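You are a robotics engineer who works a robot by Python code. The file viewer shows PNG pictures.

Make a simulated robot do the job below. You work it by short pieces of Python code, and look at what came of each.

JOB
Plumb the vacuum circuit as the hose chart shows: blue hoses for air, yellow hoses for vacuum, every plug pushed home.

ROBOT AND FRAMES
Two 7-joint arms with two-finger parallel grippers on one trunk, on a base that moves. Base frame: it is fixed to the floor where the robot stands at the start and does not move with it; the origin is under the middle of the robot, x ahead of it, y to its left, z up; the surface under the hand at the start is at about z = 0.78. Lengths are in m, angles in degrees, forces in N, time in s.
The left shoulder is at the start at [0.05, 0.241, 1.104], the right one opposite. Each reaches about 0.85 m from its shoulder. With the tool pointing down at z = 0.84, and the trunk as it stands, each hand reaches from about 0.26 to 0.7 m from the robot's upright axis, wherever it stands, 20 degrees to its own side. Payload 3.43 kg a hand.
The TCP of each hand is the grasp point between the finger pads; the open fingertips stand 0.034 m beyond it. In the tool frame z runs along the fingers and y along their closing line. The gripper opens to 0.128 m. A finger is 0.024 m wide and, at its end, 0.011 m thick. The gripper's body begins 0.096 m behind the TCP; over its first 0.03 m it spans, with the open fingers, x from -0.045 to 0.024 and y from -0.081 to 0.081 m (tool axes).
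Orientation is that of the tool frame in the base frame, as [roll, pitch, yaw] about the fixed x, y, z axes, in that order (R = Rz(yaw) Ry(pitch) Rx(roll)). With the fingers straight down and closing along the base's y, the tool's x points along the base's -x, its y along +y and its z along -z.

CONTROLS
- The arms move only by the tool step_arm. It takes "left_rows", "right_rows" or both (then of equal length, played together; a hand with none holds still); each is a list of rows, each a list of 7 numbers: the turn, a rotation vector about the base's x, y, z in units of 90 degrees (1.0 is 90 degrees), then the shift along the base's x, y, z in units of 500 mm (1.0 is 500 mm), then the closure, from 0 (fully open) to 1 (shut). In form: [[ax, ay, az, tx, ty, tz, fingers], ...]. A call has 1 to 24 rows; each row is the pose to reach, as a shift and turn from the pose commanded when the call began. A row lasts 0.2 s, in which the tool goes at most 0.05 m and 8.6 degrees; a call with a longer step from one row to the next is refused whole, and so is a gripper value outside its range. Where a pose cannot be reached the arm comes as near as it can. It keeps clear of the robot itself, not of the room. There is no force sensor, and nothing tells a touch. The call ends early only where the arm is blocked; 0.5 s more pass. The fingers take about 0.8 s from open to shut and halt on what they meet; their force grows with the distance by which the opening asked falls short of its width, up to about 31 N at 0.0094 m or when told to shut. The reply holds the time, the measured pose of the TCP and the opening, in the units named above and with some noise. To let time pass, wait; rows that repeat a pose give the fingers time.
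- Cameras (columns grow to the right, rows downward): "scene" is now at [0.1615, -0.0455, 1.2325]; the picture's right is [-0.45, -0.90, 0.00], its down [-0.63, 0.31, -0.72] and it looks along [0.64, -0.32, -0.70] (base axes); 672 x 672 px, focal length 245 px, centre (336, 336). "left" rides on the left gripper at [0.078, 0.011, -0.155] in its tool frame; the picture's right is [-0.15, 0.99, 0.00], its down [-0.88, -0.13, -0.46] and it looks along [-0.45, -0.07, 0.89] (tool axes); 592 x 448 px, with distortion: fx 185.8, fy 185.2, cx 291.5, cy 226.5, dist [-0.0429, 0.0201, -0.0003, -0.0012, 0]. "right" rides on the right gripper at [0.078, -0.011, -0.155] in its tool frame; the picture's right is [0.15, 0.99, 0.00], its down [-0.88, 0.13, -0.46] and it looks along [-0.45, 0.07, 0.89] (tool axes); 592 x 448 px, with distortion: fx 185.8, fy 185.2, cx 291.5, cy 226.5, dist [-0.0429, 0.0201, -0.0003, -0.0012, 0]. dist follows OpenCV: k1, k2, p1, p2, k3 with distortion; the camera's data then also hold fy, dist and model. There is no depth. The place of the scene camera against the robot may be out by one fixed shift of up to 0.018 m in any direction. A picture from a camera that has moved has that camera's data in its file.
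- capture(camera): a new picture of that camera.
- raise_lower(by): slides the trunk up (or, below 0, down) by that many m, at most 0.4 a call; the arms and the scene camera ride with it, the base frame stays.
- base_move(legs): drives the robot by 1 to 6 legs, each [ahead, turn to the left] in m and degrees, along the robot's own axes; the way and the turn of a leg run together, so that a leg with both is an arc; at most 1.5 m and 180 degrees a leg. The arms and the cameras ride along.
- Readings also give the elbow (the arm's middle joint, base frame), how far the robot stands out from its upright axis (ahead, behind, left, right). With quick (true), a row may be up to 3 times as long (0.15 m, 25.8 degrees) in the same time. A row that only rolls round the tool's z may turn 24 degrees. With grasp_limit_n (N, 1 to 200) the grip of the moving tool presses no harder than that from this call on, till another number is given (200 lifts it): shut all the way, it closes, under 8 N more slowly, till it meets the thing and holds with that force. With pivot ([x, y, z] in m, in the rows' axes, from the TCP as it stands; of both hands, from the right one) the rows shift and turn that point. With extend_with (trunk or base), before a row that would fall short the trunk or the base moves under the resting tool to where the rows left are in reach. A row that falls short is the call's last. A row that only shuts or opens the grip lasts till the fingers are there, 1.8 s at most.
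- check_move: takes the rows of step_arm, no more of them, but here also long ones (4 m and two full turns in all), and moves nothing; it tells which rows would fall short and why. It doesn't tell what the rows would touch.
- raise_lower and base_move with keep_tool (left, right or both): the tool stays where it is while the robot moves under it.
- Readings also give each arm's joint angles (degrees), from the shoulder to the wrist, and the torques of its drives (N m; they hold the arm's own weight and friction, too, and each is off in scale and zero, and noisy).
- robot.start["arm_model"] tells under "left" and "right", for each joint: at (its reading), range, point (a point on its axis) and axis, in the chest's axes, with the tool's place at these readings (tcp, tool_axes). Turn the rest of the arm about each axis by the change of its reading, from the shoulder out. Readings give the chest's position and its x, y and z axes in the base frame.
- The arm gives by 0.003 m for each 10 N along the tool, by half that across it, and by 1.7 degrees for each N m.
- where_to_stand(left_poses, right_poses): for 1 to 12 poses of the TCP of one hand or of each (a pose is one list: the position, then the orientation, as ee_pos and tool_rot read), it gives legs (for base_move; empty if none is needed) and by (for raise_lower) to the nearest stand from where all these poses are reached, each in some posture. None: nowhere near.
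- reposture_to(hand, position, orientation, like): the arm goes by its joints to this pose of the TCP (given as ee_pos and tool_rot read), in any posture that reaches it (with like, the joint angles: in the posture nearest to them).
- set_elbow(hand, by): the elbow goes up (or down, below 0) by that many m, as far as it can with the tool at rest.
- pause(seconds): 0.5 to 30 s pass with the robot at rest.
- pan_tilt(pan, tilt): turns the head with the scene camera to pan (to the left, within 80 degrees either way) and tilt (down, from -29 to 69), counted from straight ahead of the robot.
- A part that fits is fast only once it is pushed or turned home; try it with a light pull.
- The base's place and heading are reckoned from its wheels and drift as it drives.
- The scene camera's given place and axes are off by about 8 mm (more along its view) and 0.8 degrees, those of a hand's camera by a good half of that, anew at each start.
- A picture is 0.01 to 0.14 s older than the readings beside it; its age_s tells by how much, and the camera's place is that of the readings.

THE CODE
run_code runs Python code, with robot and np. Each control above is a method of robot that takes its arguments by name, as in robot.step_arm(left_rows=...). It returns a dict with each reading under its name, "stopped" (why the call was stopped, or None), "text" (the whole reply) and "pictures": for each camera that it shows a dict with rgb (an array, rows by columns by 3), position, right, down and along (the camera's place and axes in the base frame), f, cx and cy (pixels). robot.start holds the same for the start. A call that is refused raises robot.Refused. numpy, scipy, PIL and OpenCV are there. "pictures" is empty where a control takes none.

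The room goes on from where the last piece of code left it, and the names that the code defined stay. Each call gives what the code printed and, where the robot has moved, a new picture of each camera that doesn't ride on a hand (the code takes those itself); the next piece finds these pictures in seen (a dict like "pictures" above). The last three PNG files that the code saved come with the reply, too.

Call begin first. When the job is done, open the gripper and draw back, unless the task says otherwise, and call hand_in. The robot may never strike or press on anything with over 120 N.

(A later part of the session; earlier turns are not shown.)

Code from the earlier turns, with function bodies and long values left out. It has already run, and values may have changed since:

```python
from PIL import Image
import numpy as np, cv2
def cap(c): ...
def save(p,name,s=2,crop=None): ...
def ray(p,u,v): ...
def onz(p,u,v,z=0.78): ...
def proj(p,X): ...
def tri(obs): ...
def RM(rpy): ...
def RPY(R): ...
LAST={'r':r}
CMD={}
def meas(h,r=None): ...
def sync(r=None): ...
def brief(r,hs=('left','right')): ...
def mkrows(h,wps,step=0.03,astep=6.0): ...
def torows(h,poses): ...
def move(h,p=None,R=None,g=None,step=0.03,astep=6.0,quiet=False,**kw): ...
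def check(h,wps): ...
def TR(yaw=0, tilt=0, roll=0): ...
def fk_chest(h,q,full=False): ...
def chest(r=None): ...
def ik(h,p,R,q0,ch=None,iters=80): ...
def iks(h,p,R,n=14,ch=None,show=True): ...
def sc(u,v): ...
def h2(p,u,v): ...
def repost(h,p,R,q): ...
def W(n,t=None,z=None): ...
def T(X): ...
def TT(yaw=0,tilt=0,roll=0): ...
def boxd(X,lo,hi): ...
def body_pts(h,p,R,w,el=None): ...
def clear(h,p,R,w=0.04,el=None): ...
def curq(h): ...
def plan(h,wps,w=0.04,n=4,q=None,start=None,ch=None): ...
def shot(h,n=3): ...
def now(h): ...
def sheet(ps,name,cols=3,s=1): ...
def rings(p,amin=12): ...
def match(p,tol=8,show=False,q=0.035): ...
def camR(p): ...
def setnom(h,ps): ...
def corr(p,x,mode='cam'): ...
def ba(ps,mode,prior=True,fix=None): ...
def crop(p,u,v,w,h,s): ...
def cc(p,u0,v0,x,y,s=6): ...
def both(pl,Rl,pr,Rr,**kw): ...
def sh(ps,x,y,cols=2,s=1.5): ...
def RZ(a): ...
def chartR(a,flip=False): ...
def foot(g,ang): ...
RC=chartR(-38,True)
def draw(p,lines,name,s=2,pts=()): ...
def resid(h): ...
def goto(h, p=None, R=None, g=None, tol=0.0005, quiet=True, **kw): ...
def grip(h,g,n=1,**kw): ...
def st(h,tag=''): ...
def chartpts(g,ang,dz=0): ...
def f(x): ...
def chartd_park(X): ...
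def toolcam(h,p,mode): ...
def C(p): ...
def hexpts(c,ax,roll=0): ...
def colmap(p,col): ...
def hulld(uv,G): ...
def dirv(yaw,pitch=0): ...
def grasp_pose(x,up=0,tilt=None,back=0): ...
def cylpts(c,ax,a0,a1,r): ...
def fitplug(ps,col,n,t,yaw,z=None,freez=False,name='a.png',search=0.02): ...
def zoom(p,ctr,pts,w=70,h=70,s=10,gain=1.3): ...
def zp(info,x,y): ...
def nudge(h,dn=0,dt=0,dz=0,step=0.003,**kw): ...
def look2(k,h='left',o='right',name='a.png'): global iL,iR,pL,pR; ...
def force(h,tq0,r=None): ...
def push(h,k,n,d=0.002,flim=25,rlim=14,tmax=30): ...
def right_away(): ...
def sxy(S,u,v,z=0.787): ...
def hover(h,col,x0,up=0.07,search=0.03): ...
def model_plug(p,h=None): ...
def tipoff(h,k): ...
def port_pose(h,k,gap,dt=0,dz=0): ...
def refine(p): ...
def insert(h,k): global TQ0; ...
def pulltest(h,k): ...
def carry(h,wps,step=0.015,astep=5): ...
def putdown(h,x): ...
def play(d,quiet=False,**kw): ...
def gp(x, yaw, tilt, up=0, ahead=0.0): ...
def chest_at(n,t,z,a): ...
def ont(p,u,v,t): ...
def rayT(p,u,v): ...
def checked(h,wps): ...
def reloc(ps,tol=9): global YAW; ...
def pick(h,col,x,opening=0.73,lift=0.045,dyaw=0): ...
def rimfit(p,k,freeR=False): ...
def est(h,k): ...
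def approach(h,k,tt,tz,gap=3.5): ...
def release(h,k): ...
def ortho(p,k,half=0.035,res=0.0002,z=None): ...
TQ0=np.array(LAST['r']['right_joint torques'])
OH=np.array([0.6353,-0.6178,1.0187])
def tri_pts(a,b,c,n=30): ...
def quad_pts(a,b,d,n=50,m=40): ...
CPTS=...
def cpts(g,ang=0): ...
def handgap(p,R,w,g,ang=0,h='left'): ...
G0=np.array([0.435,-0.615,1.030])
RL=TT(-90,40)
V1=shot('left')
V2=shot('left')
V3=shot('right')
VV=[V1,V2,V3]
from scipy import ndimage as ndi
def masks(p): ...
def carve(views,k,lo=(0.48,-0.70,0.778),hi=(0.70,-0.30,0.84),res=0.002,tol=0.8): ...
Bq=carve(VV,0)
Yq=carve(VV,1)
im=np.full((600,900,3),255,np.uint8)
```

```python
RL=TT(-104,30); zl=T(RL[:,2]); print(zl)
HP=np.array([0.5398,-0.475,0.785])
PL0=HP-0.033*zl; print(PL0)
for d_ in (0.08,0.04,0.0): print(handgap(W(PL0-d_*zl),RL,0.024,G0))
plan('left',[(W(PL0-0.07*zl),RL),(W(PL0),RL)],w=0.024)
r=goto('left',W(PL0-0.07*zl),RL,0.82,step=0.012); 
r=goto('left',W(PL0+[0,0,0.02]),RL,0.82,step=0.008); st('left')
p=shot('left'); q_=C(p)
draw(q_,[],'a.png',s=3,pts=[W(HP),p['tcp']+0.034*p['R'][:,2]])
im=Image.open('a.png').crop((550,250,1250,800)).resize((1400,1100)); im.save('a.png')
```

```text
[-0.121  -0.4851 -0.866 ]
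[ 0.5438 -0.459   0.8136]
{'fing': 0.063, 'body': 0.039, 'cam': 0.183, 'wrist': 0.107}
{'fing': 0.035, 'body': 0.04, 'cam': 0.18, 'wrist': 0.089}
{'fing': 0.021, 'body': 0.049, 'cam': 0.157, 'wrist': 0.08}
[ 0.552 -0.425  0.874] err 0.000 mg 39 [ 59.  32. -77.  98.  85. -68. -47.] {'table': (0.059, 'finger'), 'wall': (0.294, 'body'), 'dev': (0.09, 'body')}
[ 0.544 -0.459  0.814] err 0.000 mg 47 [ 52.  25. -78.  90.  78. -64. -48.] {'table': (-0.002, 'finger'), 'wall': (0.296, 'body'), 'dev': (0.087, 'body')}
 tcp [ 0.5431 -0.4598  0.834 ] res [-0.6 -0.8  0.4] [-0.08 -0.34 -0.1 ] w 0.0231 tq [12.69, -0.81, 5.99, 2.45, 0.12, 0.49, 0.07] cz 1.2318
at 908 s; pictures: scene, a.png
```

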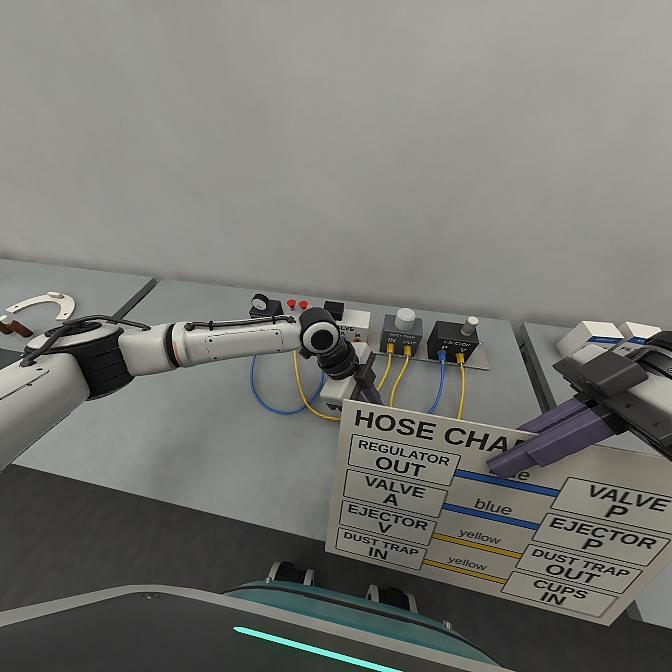

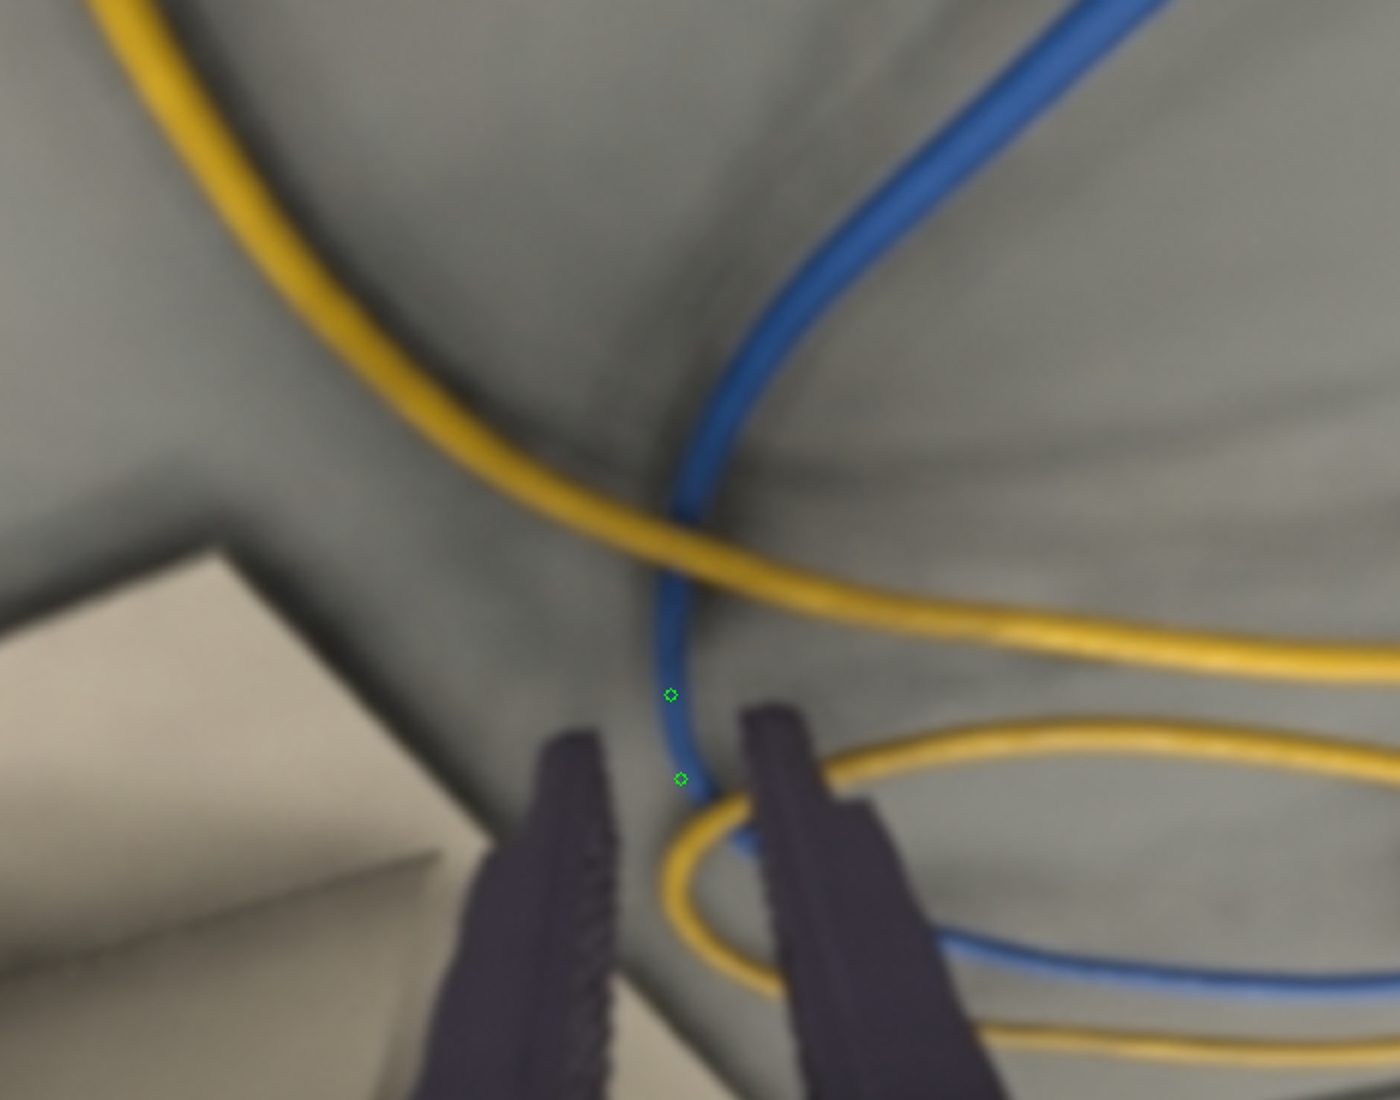

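```python
r=move('left',W(PL0+[0,-0.002,0.010]),step=0.004,quiet=True); st('left')
TQL=np.array(LAST['r']['left_joint torques'])
for dz in (0.007,0.005,0.0035,0.002,0.0005,-0.001):
    r=move('left',W(PL0+[0,-0.002,dz]),step=0.002,quiet=True); F=force('left',TQL); st('left'); print(dz,F.round(1))
    if r['stopped'] or abs(F[2])>2.5: break
p=shot('left'); save(p,'a.png',6,crop=(183,83,417,267)); 
pr=shot('right'); save(pr,'b.png',6,crop=(100,100,300,280))
```

```text
tcp [ 0.5433 -0.4616  0.8241] res [-0.5 -0.6  0.5] [-0.16 -0.23 -0.05] w 0.0231 tq [12.99, -1.75, 5.48, 2.42, 0.15, 0.44, 0.04] cz 1.2318
 tcp [ 0.5431 -0.4621  0.8217] res [-0.7 -1.1  1.1] [-0.08 -0.34  0.1 ] w 0.0231 tq [13.42, -1.73, 6.22, 2.28, 0.32, 0.29, -0.03] cz 1.2318
0.007 [-0.5  1.4  2.4]
 tcp [ 0.5434 -0.4607  0.8195] res [-0.4  0.3  0.9] [-0.08 -0.34  0.1 ] w 0.0231 tq [12.49, -1.82, 5.82, 2.26, 0.2, 0.4, 0.03] cz 1.2318
0.005 [-0.2  0.1  0.2]
 tcp [ 0.5425 -0.4605  0.818 ] res [-1.3  0.5  0.9] [-0.08 -0.34  0.1 ] w 0.0231 tq [12.74, -1.88, 5.31, 2.21, 0.25, 0.49, 0.0] cz 1.2318
0.0035 [-0.2 -0.6 -0.5]
 tcp [ 0.5431 -0.4617  0.816 ] res [-0.7 -0.7  0.4] [-0.08 -0.34  0.1 ] w 0.0231 tq [12.79, -1.69, 5.4, 2.41, 0.11, 0.41, 0.06] cz 1.2318
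0.002 [ 0.  -0.  -0.4]
 tcp [ 0.5433 -0.4615  0.8152] res [-0.5 -0.5  1.1] [-0.18 -0.31  0.  ] w 0.0231 tq [11.98, -1.83, 5.7, 1.73, 0.21, 0.43, -0.05] cz 1.2318
0.0005 [-0.1 -0.5 -0.9]
 tcp [ 0.5434 -0.4614  0.8152] res [-0.4 -0.5  2.6] [-0.18 -0.31  0.1 ] w 0.0234 tq [11.19, -1.98, 4.65, 1.18, -0.11, 0.38, -0.13] cz 1.2319
-0.001 [ 0.5 -1.5 -4.5]
at 913 s; pictures: scene, a.png, b.png
```

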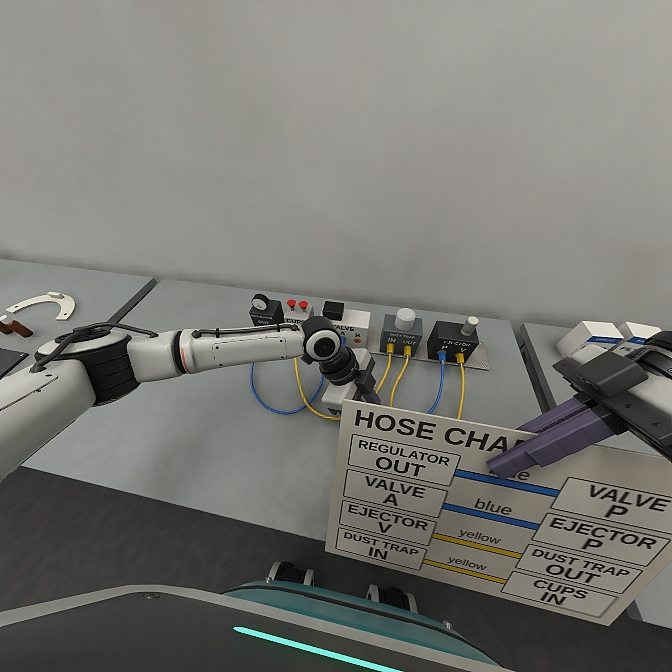

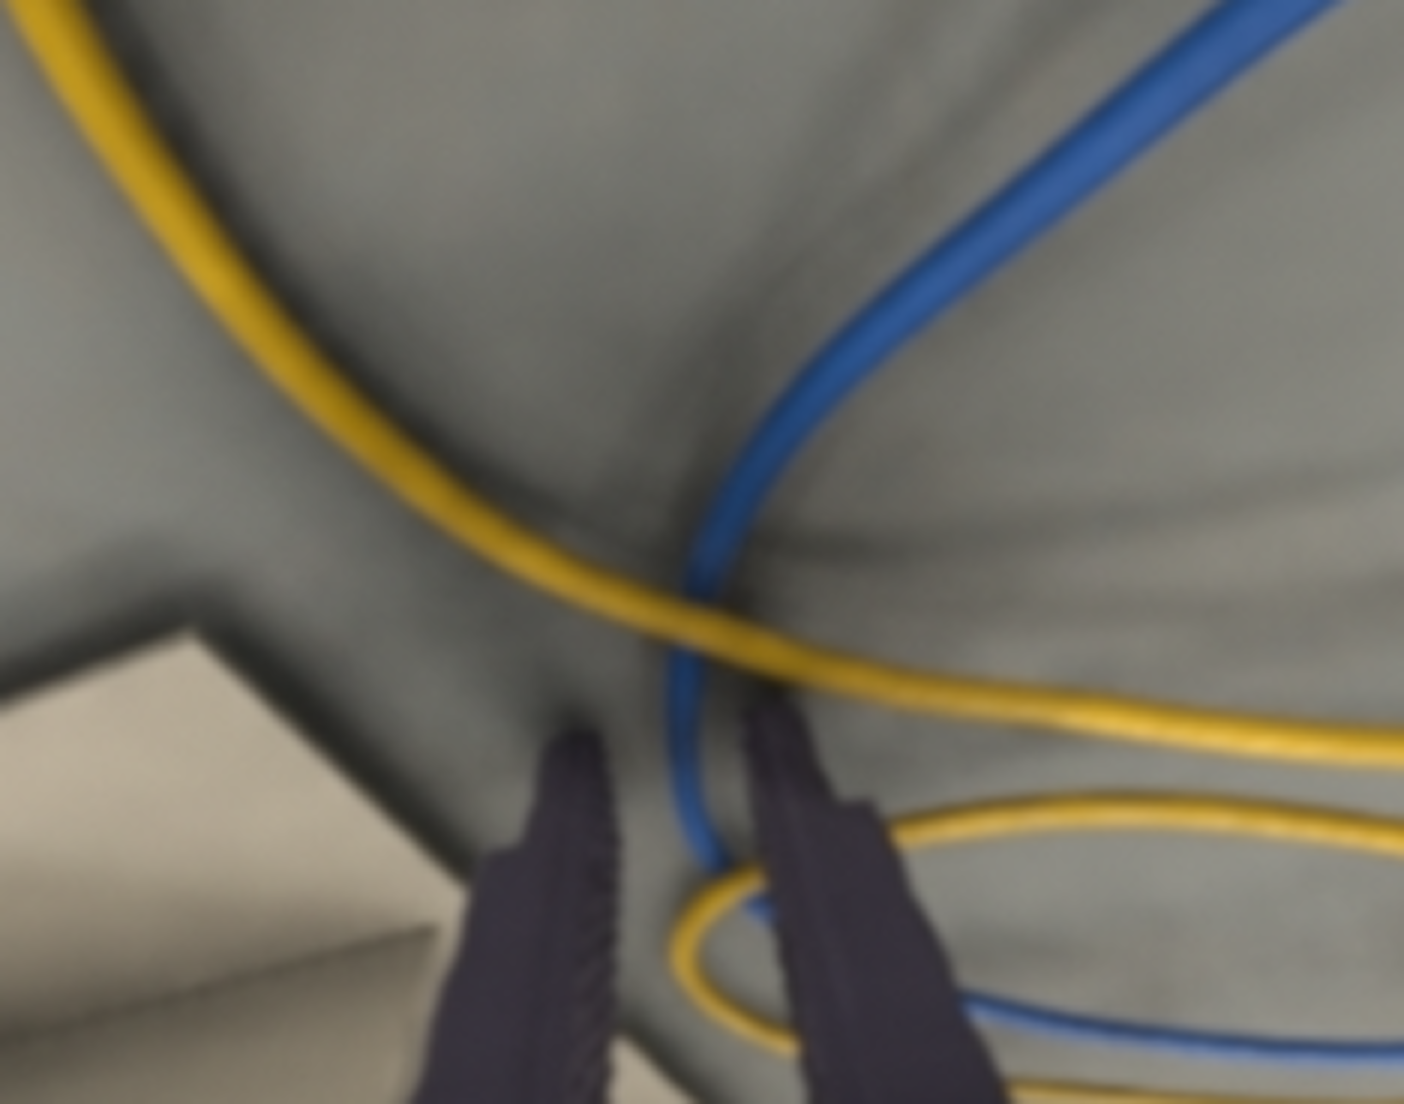

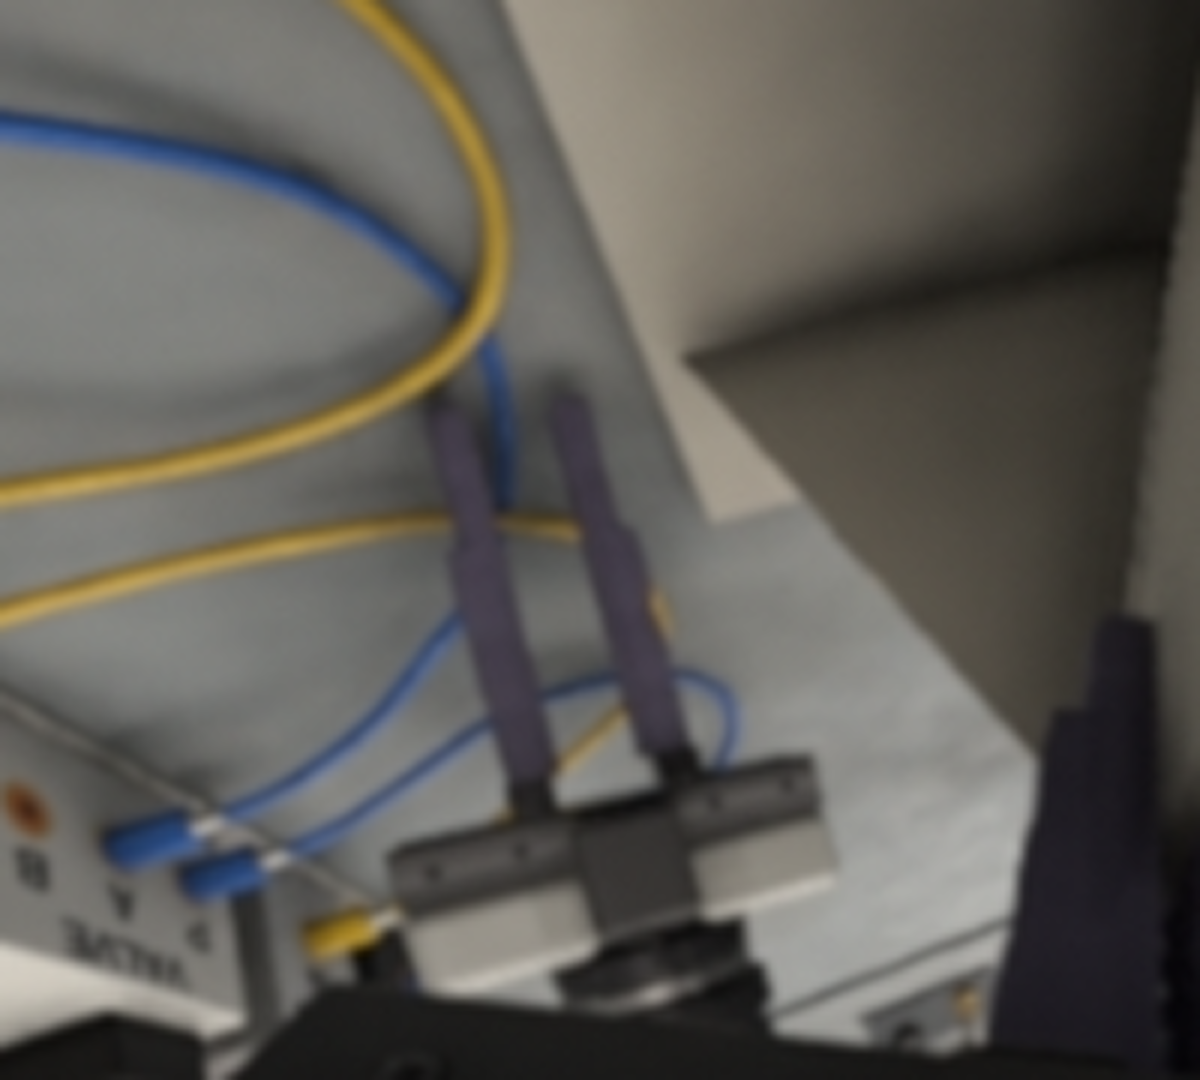

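```python
r=move('left',W(PL0+[0,-0.002,0.0012]),step=0.002,quiet=True); st('left')
r=grip('left',1.0,6,grasp_limit_n=8); st('left')
r=carry('left',[(W(PL0+[0.002,-0.002,0.03]),RL)],step=0.005); st('left'); print(force('left',TQL)); st('right')
sheet([shot('left',2),shot('right',2)],'a.png',2,1.5)
```

```text
tcp [ 0.5433 -0.4616  0.8152] res [-0.5 -0.6  0.4] [ 0.03 -0.28  0.05] w 0.0234 tq [13.24, -0.84, 5.54, 2.58, 0.19, 0.22, -0.01] cz 1.2317
 tcp [ 0.5436 -0.4614  0.8152] res [-0.2 -0.4  0.4] [ 0.03 -0.28  0.05] w 0.0056 tq [12.4, -0.94, 5.61, 2.31, 0.22, 0.35, 0.01] cz 1.2318
 tcp [ 0.5437 -0.4614  0.8444] res [-2.1 -0.4  0.8] [ 0.05 -0.19 -0.  ] w 0.0056 tq [13.87, -1.25, 6.23, 1.95, 0.23, 0.44, -0.02] cz 1.2318
[0.2321 1.2841 2.2883]
 tcp [ 0.4346 -0.617   1.0303] res [-0.4 -2.   0.3] [ 0.13  0.1  -0.27] w 0.0028 tq [9.09, -0.2, 6.22, 0.87, 1.33, 0.03, 0.09] cz 1.2318
at 919 s; pictures: scene, a.png
```

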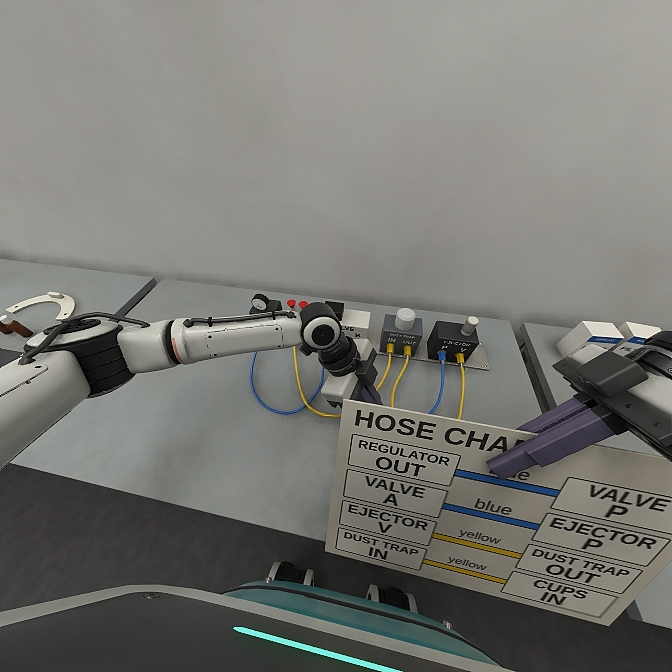

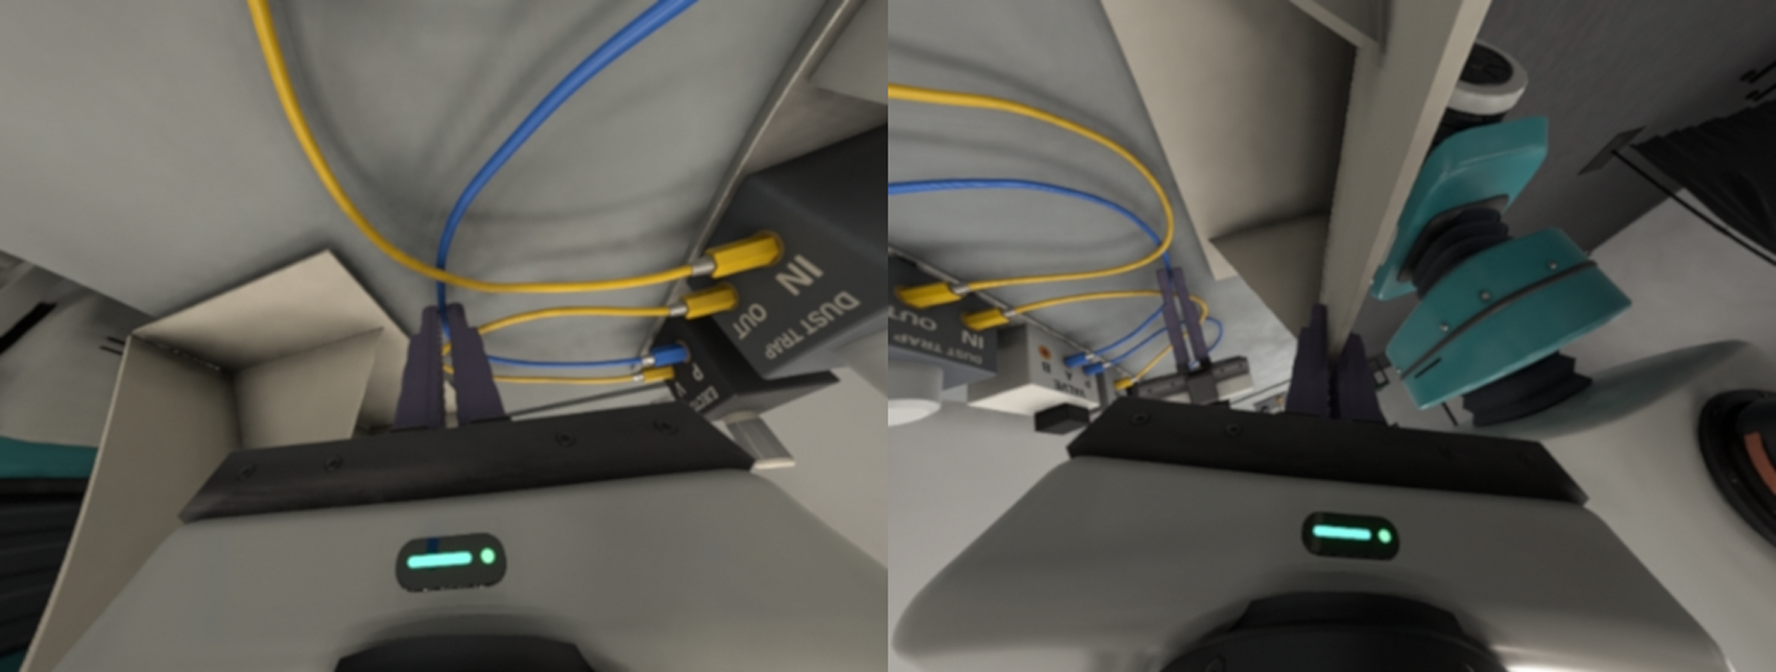

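```python
PPt=np.array([0.009,0,0.032])
def lp(n,t,z,yaw,tl):
    R_=TT(yaw,tl); return (W(n,t,z)-R_@PPt,R_)
print(T(CMD['left'][0]+CMD['left'][1]@PPt))
w_=[lp(0.538,-0.472,0.835,-102,36),lp(0.542,-0.471,0.865,-100,44),lp(0.562,-0.47,0.90,-96,55)]
for a_,b_ in w_: print(handgap(a_,b_,0.006,G0))
plan('left',w_,w=0.006)
r=carry('left',w_,step=0.006,astep=2.5); st('left'); print(force('left',TQL)); st('right')
sheet([shot('left',2),shot('right',2)],'a.png',2,1.5)
```

```text
[ 0.5438 -0.469   0.8114]
{'fing': 0.047, 'body': 0.025, 'cam': 0.167, 'wrist': 0.082}
{'fing': 0.066, 'body': 0.03, 'cam': 0.176, 'wrist': 0.106}
{'fing': 0.095, 'body': 0.05, 'cam': 0.195, 'wrist': 0.14}
[ 0.54  -0.461  0.866] err 0.000 mg 46 [ 54.  29. -75.  97.  83. -63. -46.] {'table': (0.034, 'finger'), 'wall': (0.302, 'body'), 'dev': (0.091, 'body')}
[ 0.545 -0.455  0.894] err 0.000 mg 45 [ 49.  33. -67.  99.  89. -62. -50.] {'table': (0.059, 'finger'), 'wall': (0.303, 'body'), 'dev': (0.098, 'body')}
[ 0.564 -0.449  0.926] err 0.000 mg 45 [ 42.  34. -57.  97.  97. -60. -58.] {'table': (0.09, 'finger'), 'wall': (0.29, 'body'), 'dev': (0.085, 'body')}
 tcp [ 0.5657 -0.4495  0.9267] res [ 1.5 -0.4  1. ] [-0.01 -0.11  0.06] w 0.0056 tq [12.78, 0.06, 6.27, 2.07, 0.67, 0.48, 0.02] cz 1.2318
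[-0.6859  2.8484  3.4749]
 tcp [ 0.4346 -0.617   1.0303] res [-0.4 -2.   0.3] [ 0.13  0.1  -0.27] w 0.0028 tq [9.07, -0.1, 6.33, 0.95, 1.32, 0.05, 0.08] cz 1.2318
at 924 s; pictures: scene, a.png
```

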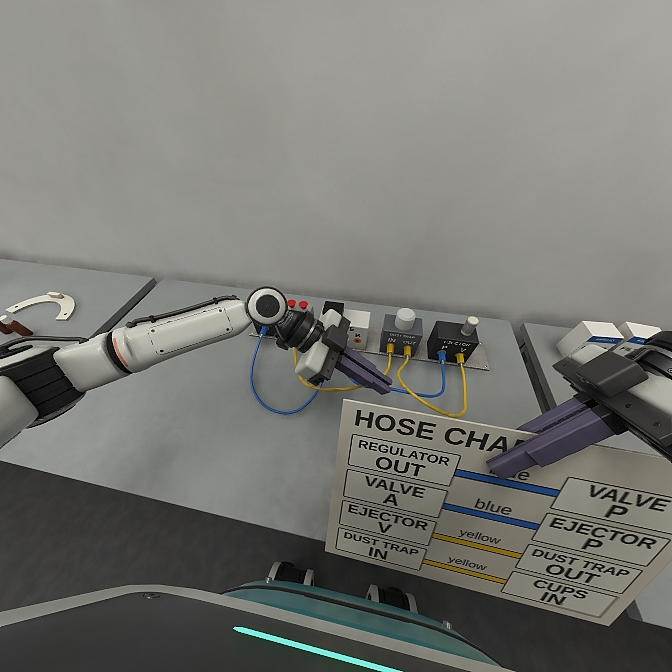

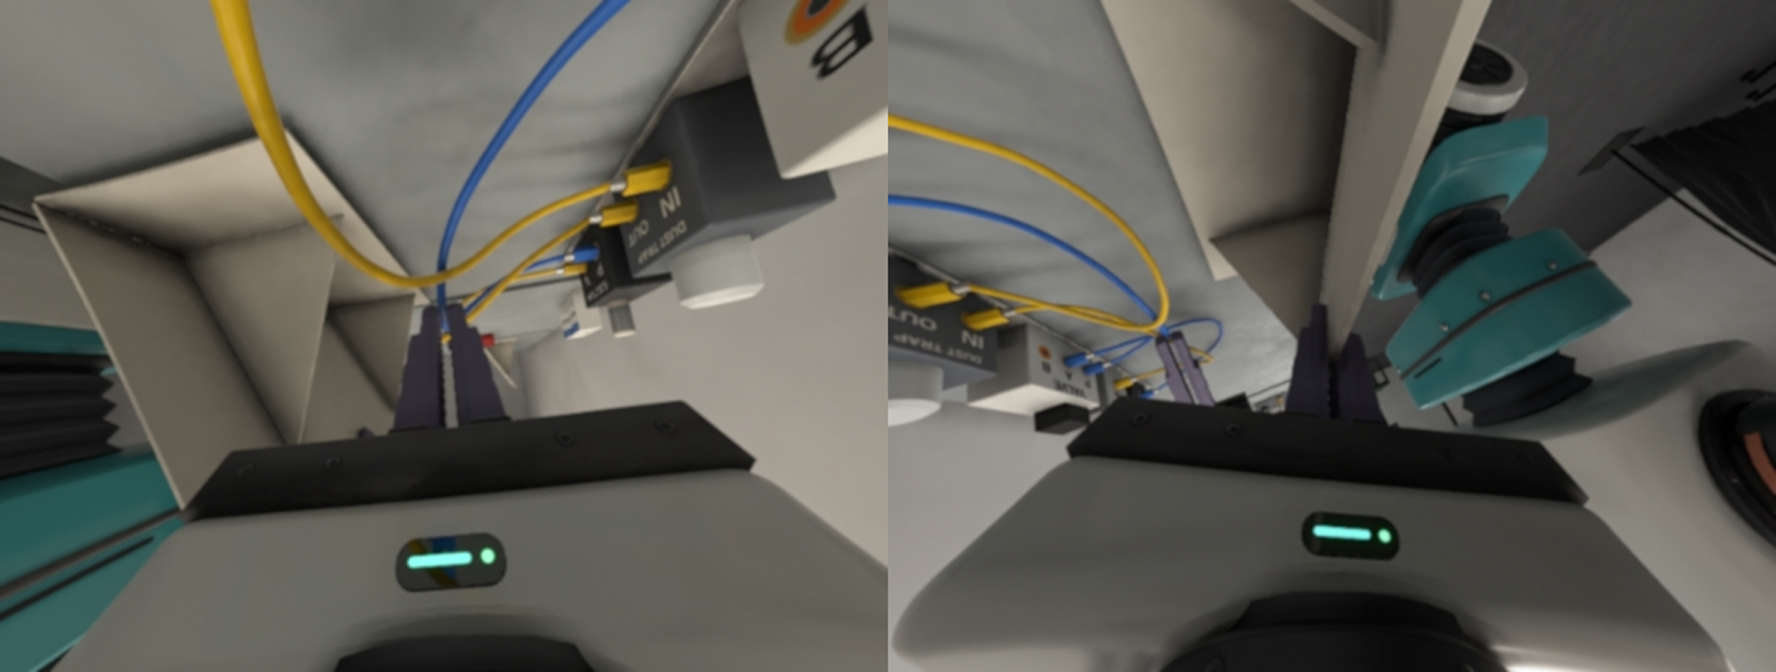

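```python
a_,b_=CMD['left']
print(handgap(a_,b_,0.006,(0.51,-0.611,1.026)))
w_=[lp(0.59,-0.468,0.925,-92,63),lp(0.622,-0.466,0.94,-90,68)]
for x_,y_ in w_: print(handgap(x_,y_,0.006,(0.51,-0.611,1.026)))
for g_ in (0.56,0.59,0.603,0.61): print(g_,handgap(*w_[-1],0.006,(g_,-0.611,1.02)),handgap(*w_[-1],0.02,(g_,-0.611,1.02)))
plan('left',w_,w=0.006)
r=carry('right',[(W(0.51,-0.611,1.026),RC)],step=0.005); st('right'); print(force('right',TQ0))
L=[shot('left',2),shot('right',2)]
r=carry('left',w_,step=0.005,astep=2.5); st('left'); print(force('left',TQL))
L+=[shot('left',2),shot('right',2)]
sheet(L,'a.png',2,1.5)
```

```text
{'fing': 0.026, 'body': 0.014, 'cam': 0.146, 'wrist': 0.098}
{'fing': 0.059, 'body': 0.028, 'cam': 0.162, 'wrist': 0.124}
{'fing': 0.092, 'body': 0.041, 'cam': 0.18, 'wrist': 0.146}
0.56 {'fing': 0.046, 'body': 0.037, 'cam': 0.152, 'wrist': 0.128} {'fing': 0.041, 'body': 0.037, 'cam': 0.152, 'wrist': 0.128}
0.59 {'fing': 0.021, 'body': 0.037, 'cam': 0.14, 'wrist': 0.124} {'fing': 0.015, 'body': 0.037, 'cam': 0.14, 'wrist': 0.124}
0.603 {'fing': 0.01, 'body': 0.037, 'cam': 0.136, 'wrist': 0.123} {'fing': 0.005, 'body': 0.037, 'cam': 0.136, 'wrist': 0.123}
0.61 {'fing': 0.005, 'body': 0.037, 'cam': 0.134, 'wrist': 0.123} {'fing': 0.0, 'body': 0.037, 'cam': 0.134, 'wrist': 0.123}
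[ 0.591 -0.444  0.948] err 0.000 mg 47 [ 40.  34. -52.  94. 104. -58. -63.] {'table': (0.123, 'finger'), 'wall': (0.272, 'body'), 'dev': (0.067, 'body')}
[ 0.622 -0.44   0.96 ] err 0.000 mg 50 [ 36.  28. -41.  87. 103. -64. -67.] {'table': (0.132, 'cam'), 'wall': (0.246, 'body'), 'dev': (0.044, 'body')}
 tcp [ 0.5109 -0.6109  1.0252] res [ 0.9  0.1 -0.8] [ 0.19  0.26 -0.26] w 0.0028 tq [11.63, 0.25, 7.49, 1.01, 1.29, -0.01, 0.09] cz 1.2323
[ 1.0217 -1.9903  2.469 ]
 tcp [ 0.6217 -0.4388  0.9613] res [-0.3  0.9  1. ] [-0.3  0.  -0.2] w 0.0056 tq [12.95, 0.72, 6.42, 3.09, 0.71, 0.59, -0.05] cz 1.2323
[-0.509   3.4222  3.4763]
at 932 s; pictures: scene, a.png
```

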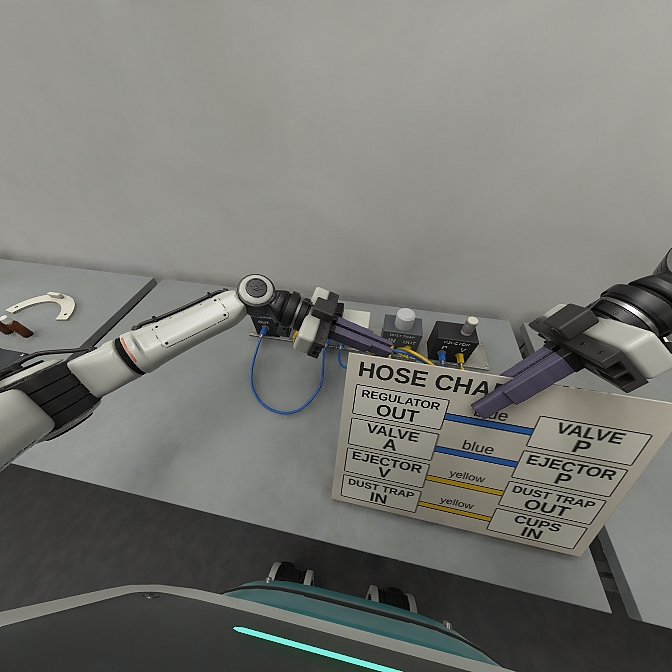

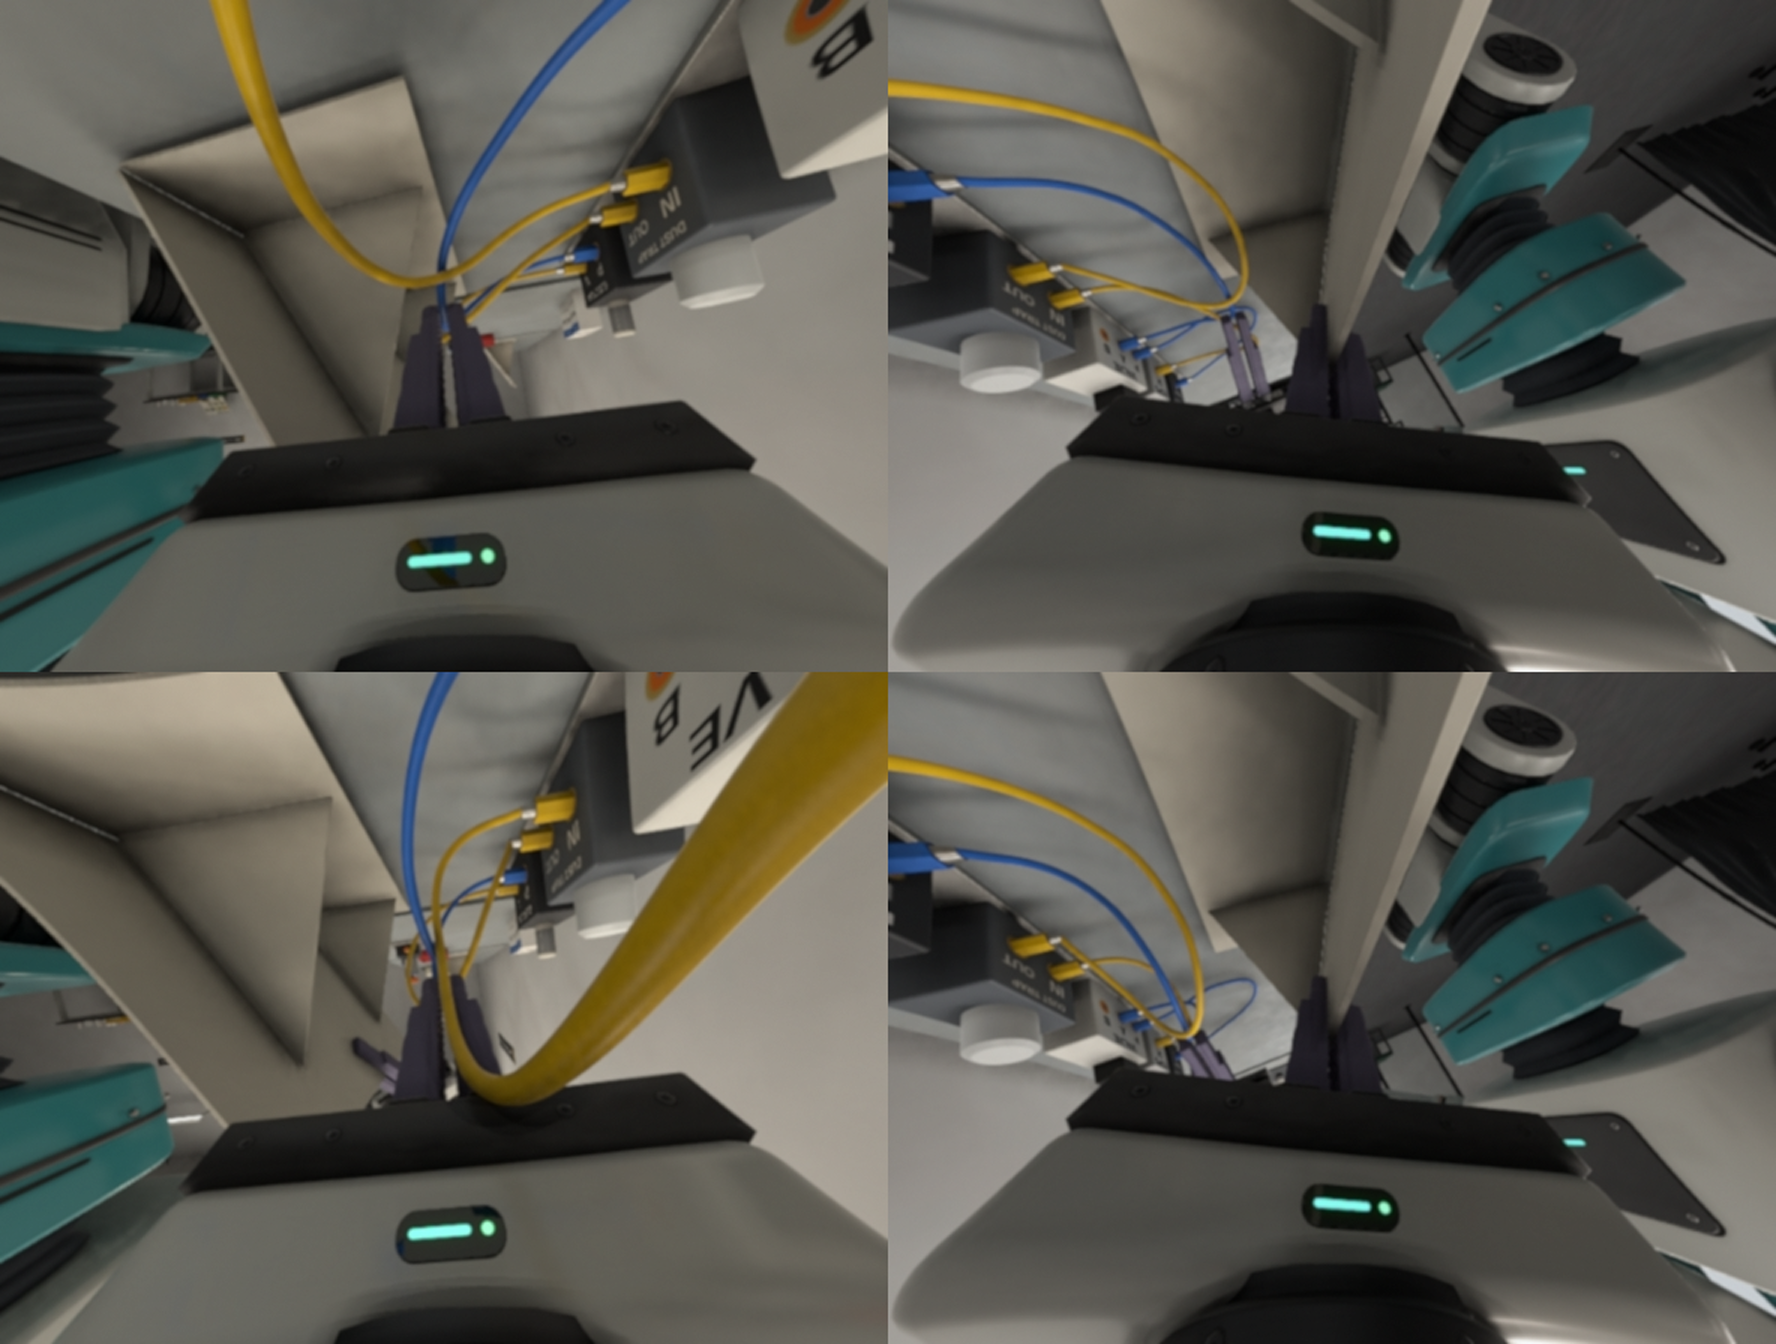

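```python
TQ0=np.array(LAST['r']['right_joint torques']); TQL=np.array(LAST['r']['left_joint torques'])
plan('right',[(W(0.603,-0.612,1.024),RC)],w=0.003)
L=[]
for n_ in (0.56,0.59):
    r=carry('right',[(W(n_,-0.612,1.025),RC)],step=0.004); st('right'); st('left'); print(force('right',TQ0),force('left',TQL))
    L+=[shot('left',2),shot('right',2)]
    if r['stopped'] or np.linalg.norm(resid('right')[0])>3.5: break
sheet(L,'a.png',2,1.5)
```

```text
[ 0.603 -0.612  1.024] err 0.000 mg 21 [ 74.  45. -73.  77. 125. -94. -46.] {'table': (0.208, 'finger'), 'wall': (0.199, 'body'), 'dev': (0.095, 'body')}
 tcp [ 0.5599 -0.6129  1.0247] res [-0.1 -0.9 -0.3] [ 0.25  0.15 -0.22] w 0.0028 tq [13.83, 0.39, 7.82, 0.3, 1.38, -0.23, 0.06] cz 1.2323
 tcp [ 0.6213 -0.4388  0.9613] res [-0.7  0.9  1. ] [-0.1  0.  -0.3] w 0.0056 tq [12.84, 0.48, 6.12, 2.96, 0.71, 0.49, -0.07] cz 1.2323
[ 0.5724 -2.1179  2.1967] [-0.1496 -1.0986 -0.0743]
 tcp [ 0.5907 -0.6144  1.0244] res [ 0.7 -2.4 -0.6] [ 0.28  0.22 -0.26] w 0.0028 tq [14.35, 0.26, 7.68, 0.43, 1.38, -0.17, 0.04] cz 1.2317
 tcp [ 0.6213 -0.4389  0.9612] res [-0.7  0.8  0.9] [-0.2  0.  -0.1] w 0.0056 tq [13.24, 0.33, 6.44, 2.7, 0.75, 0.42, -0.04] cz 1.2317
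[ 0.6841 -1.8787  2.1592] [-0.3613 -0.3535  0.4146]
at 939 s; pictures: scene, a.png
```

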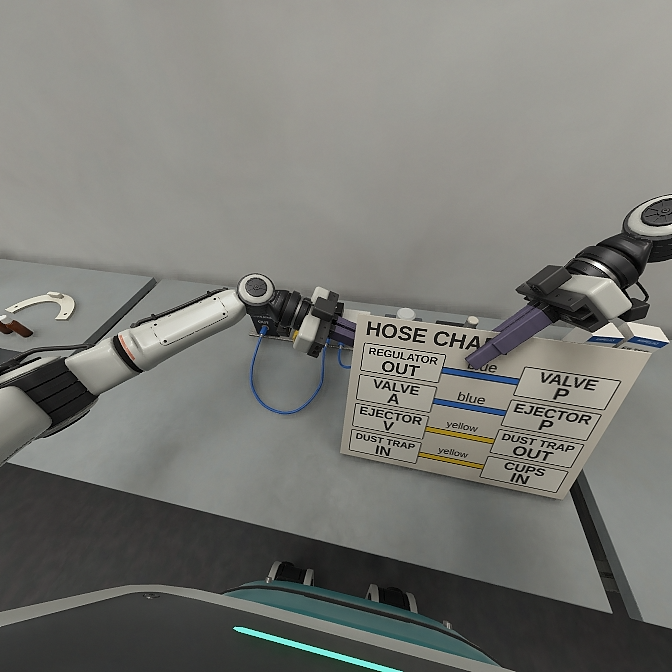

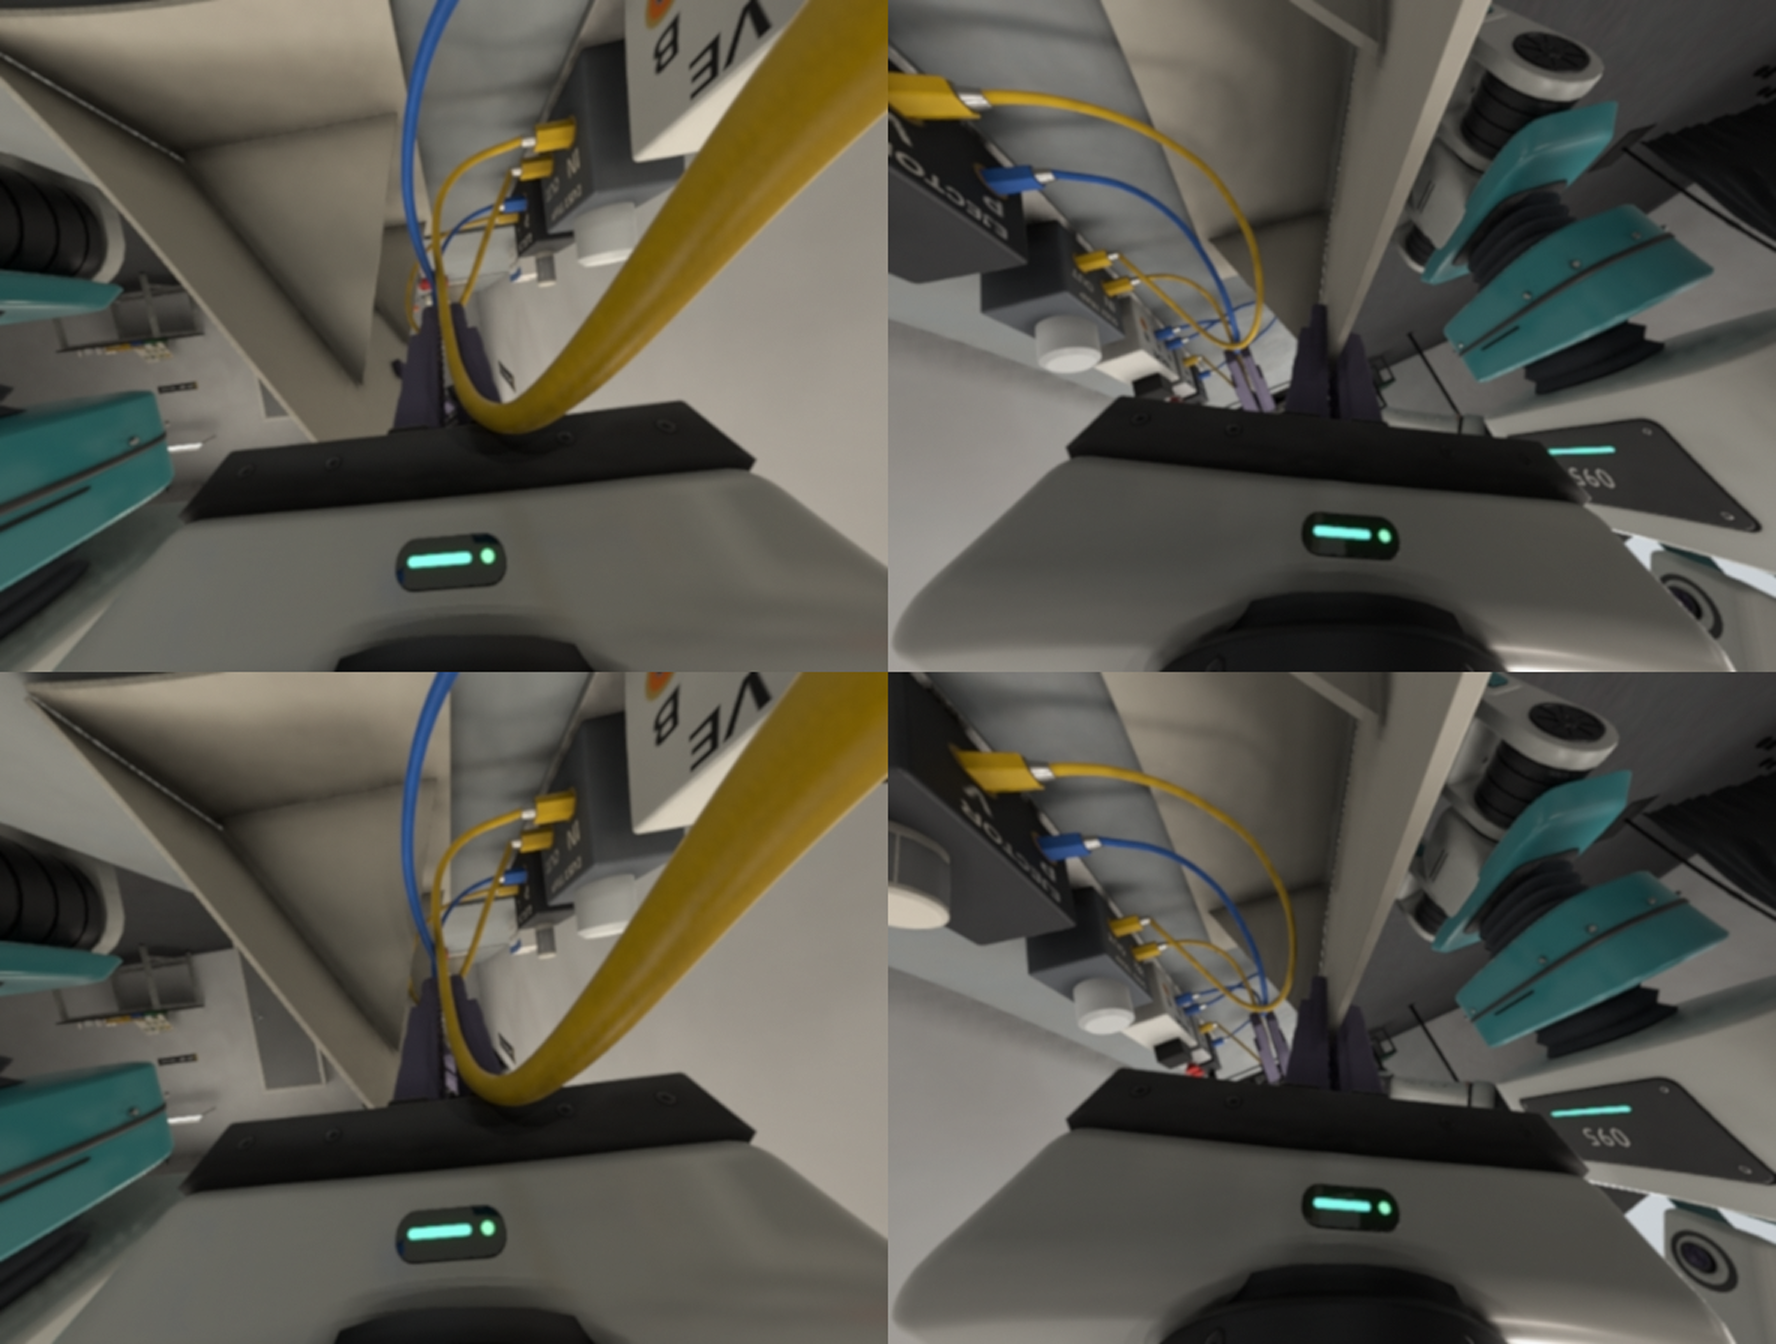

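```python
w_=[lp(0.630,-0.465,0.938,-90,68)]
print(handgap(*w_[0],0.006,(0.608,-0.613,1.02)),handgap(*w_[0],0.016,(0.608,-0.613,1.02)))
r=carry('left',w_,step=0.003); st('left')
TQ0=np.array(LAST['r']['right_joint torques'])
r=carry('right',[(W(0.608,-0.612,1.025),RC)],step=0.003); st('right'); print(force('right',TQ0))
TQ0=np.array(LAST['r']['right_joint torques'])
for z in (1.022,1.0205,1.019,1.0175):
    r=carry('right',[(W(0.608,-0.612,z),RC)],step=0.002); st('right'); F=force('right',TQ0); print(z,F.round(1))
    if F[2]<-2.2: break
sheet([shot('left',2),shot('right',2)],'a.png',2,1.5)
```

```text
{'fing': 0.014, 'body': 0.04, 'cam': 0.14, 'wrist': 0.126} {'fing': 0.01, 'body': 0.04, 'cam': 0.14, 'wrist': 0.126}
 tcp [ 0.63   -0.4389  0.9604] res [ 0.  -0.2  2.1] [-0.2   0.04 -0.19] w 0.0056 tq [14.34, 0.6, 6.21, 2.85, 0.54, 0.67, 0.04] cz 1.2317
 tcp [ 0.6092 -0.6125  1.0245] res [ 1.2 -0.5 -0.5] [ 0.16  0.18 -0.22] w 0.0028 tq [15.45, 0.3, 7.33, 0.24, 1.36, -0.19, 0.08] cz 1.2317
[ 0.3063 -0.2697  0.1724]
 tcp [ 0.6086 -0.6121  1.0212] res [ 0.6 -0.1 -0.8] [ 0.16  0.18 -0.22] w 0.0028 tq [15.21, -0.33, 7.34, -0.15, 1.37, -0.22, 0.05] cz 1.2317
1.022 [-0.1  0.1 -0.1]
 tcp [ 0.6095 -0.6121  1.02  ] res [ 1.5 -0.1 -0.5] [ 0.16  0.18 -0.22] w 0.0028 tq [15.27, -0.24, 7.4, -0.08, 1.36, -0.34, 0.04] cz 1.2317
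1.0205 [-0.4 -0.3  0.1]
 tcp [ 0.6098 -0.6119  1.0197] res [1.8 0.1 0.7] [ 0.    0.06 -0.12] w 0.0028 tq [15.61, -0.44, 7.02, 0.19, 1.29, -0.33, 0.15] cz 1.2317
1.019 [-0.5 -0.1 -0.4]
 tcp [ 0.6098 -0.6118  1.0196] res [1.8 0.2 2.1] [-0.06  0.18 -0.37] w 0.0028 tq [14.55, 0.19, 6.99, 0.22, 1.07, -0.14, 0.03] cz 1.2317
1.0175 [-0.   0.2 -1.6]
at 945 s; pictures: scene, a.png
```

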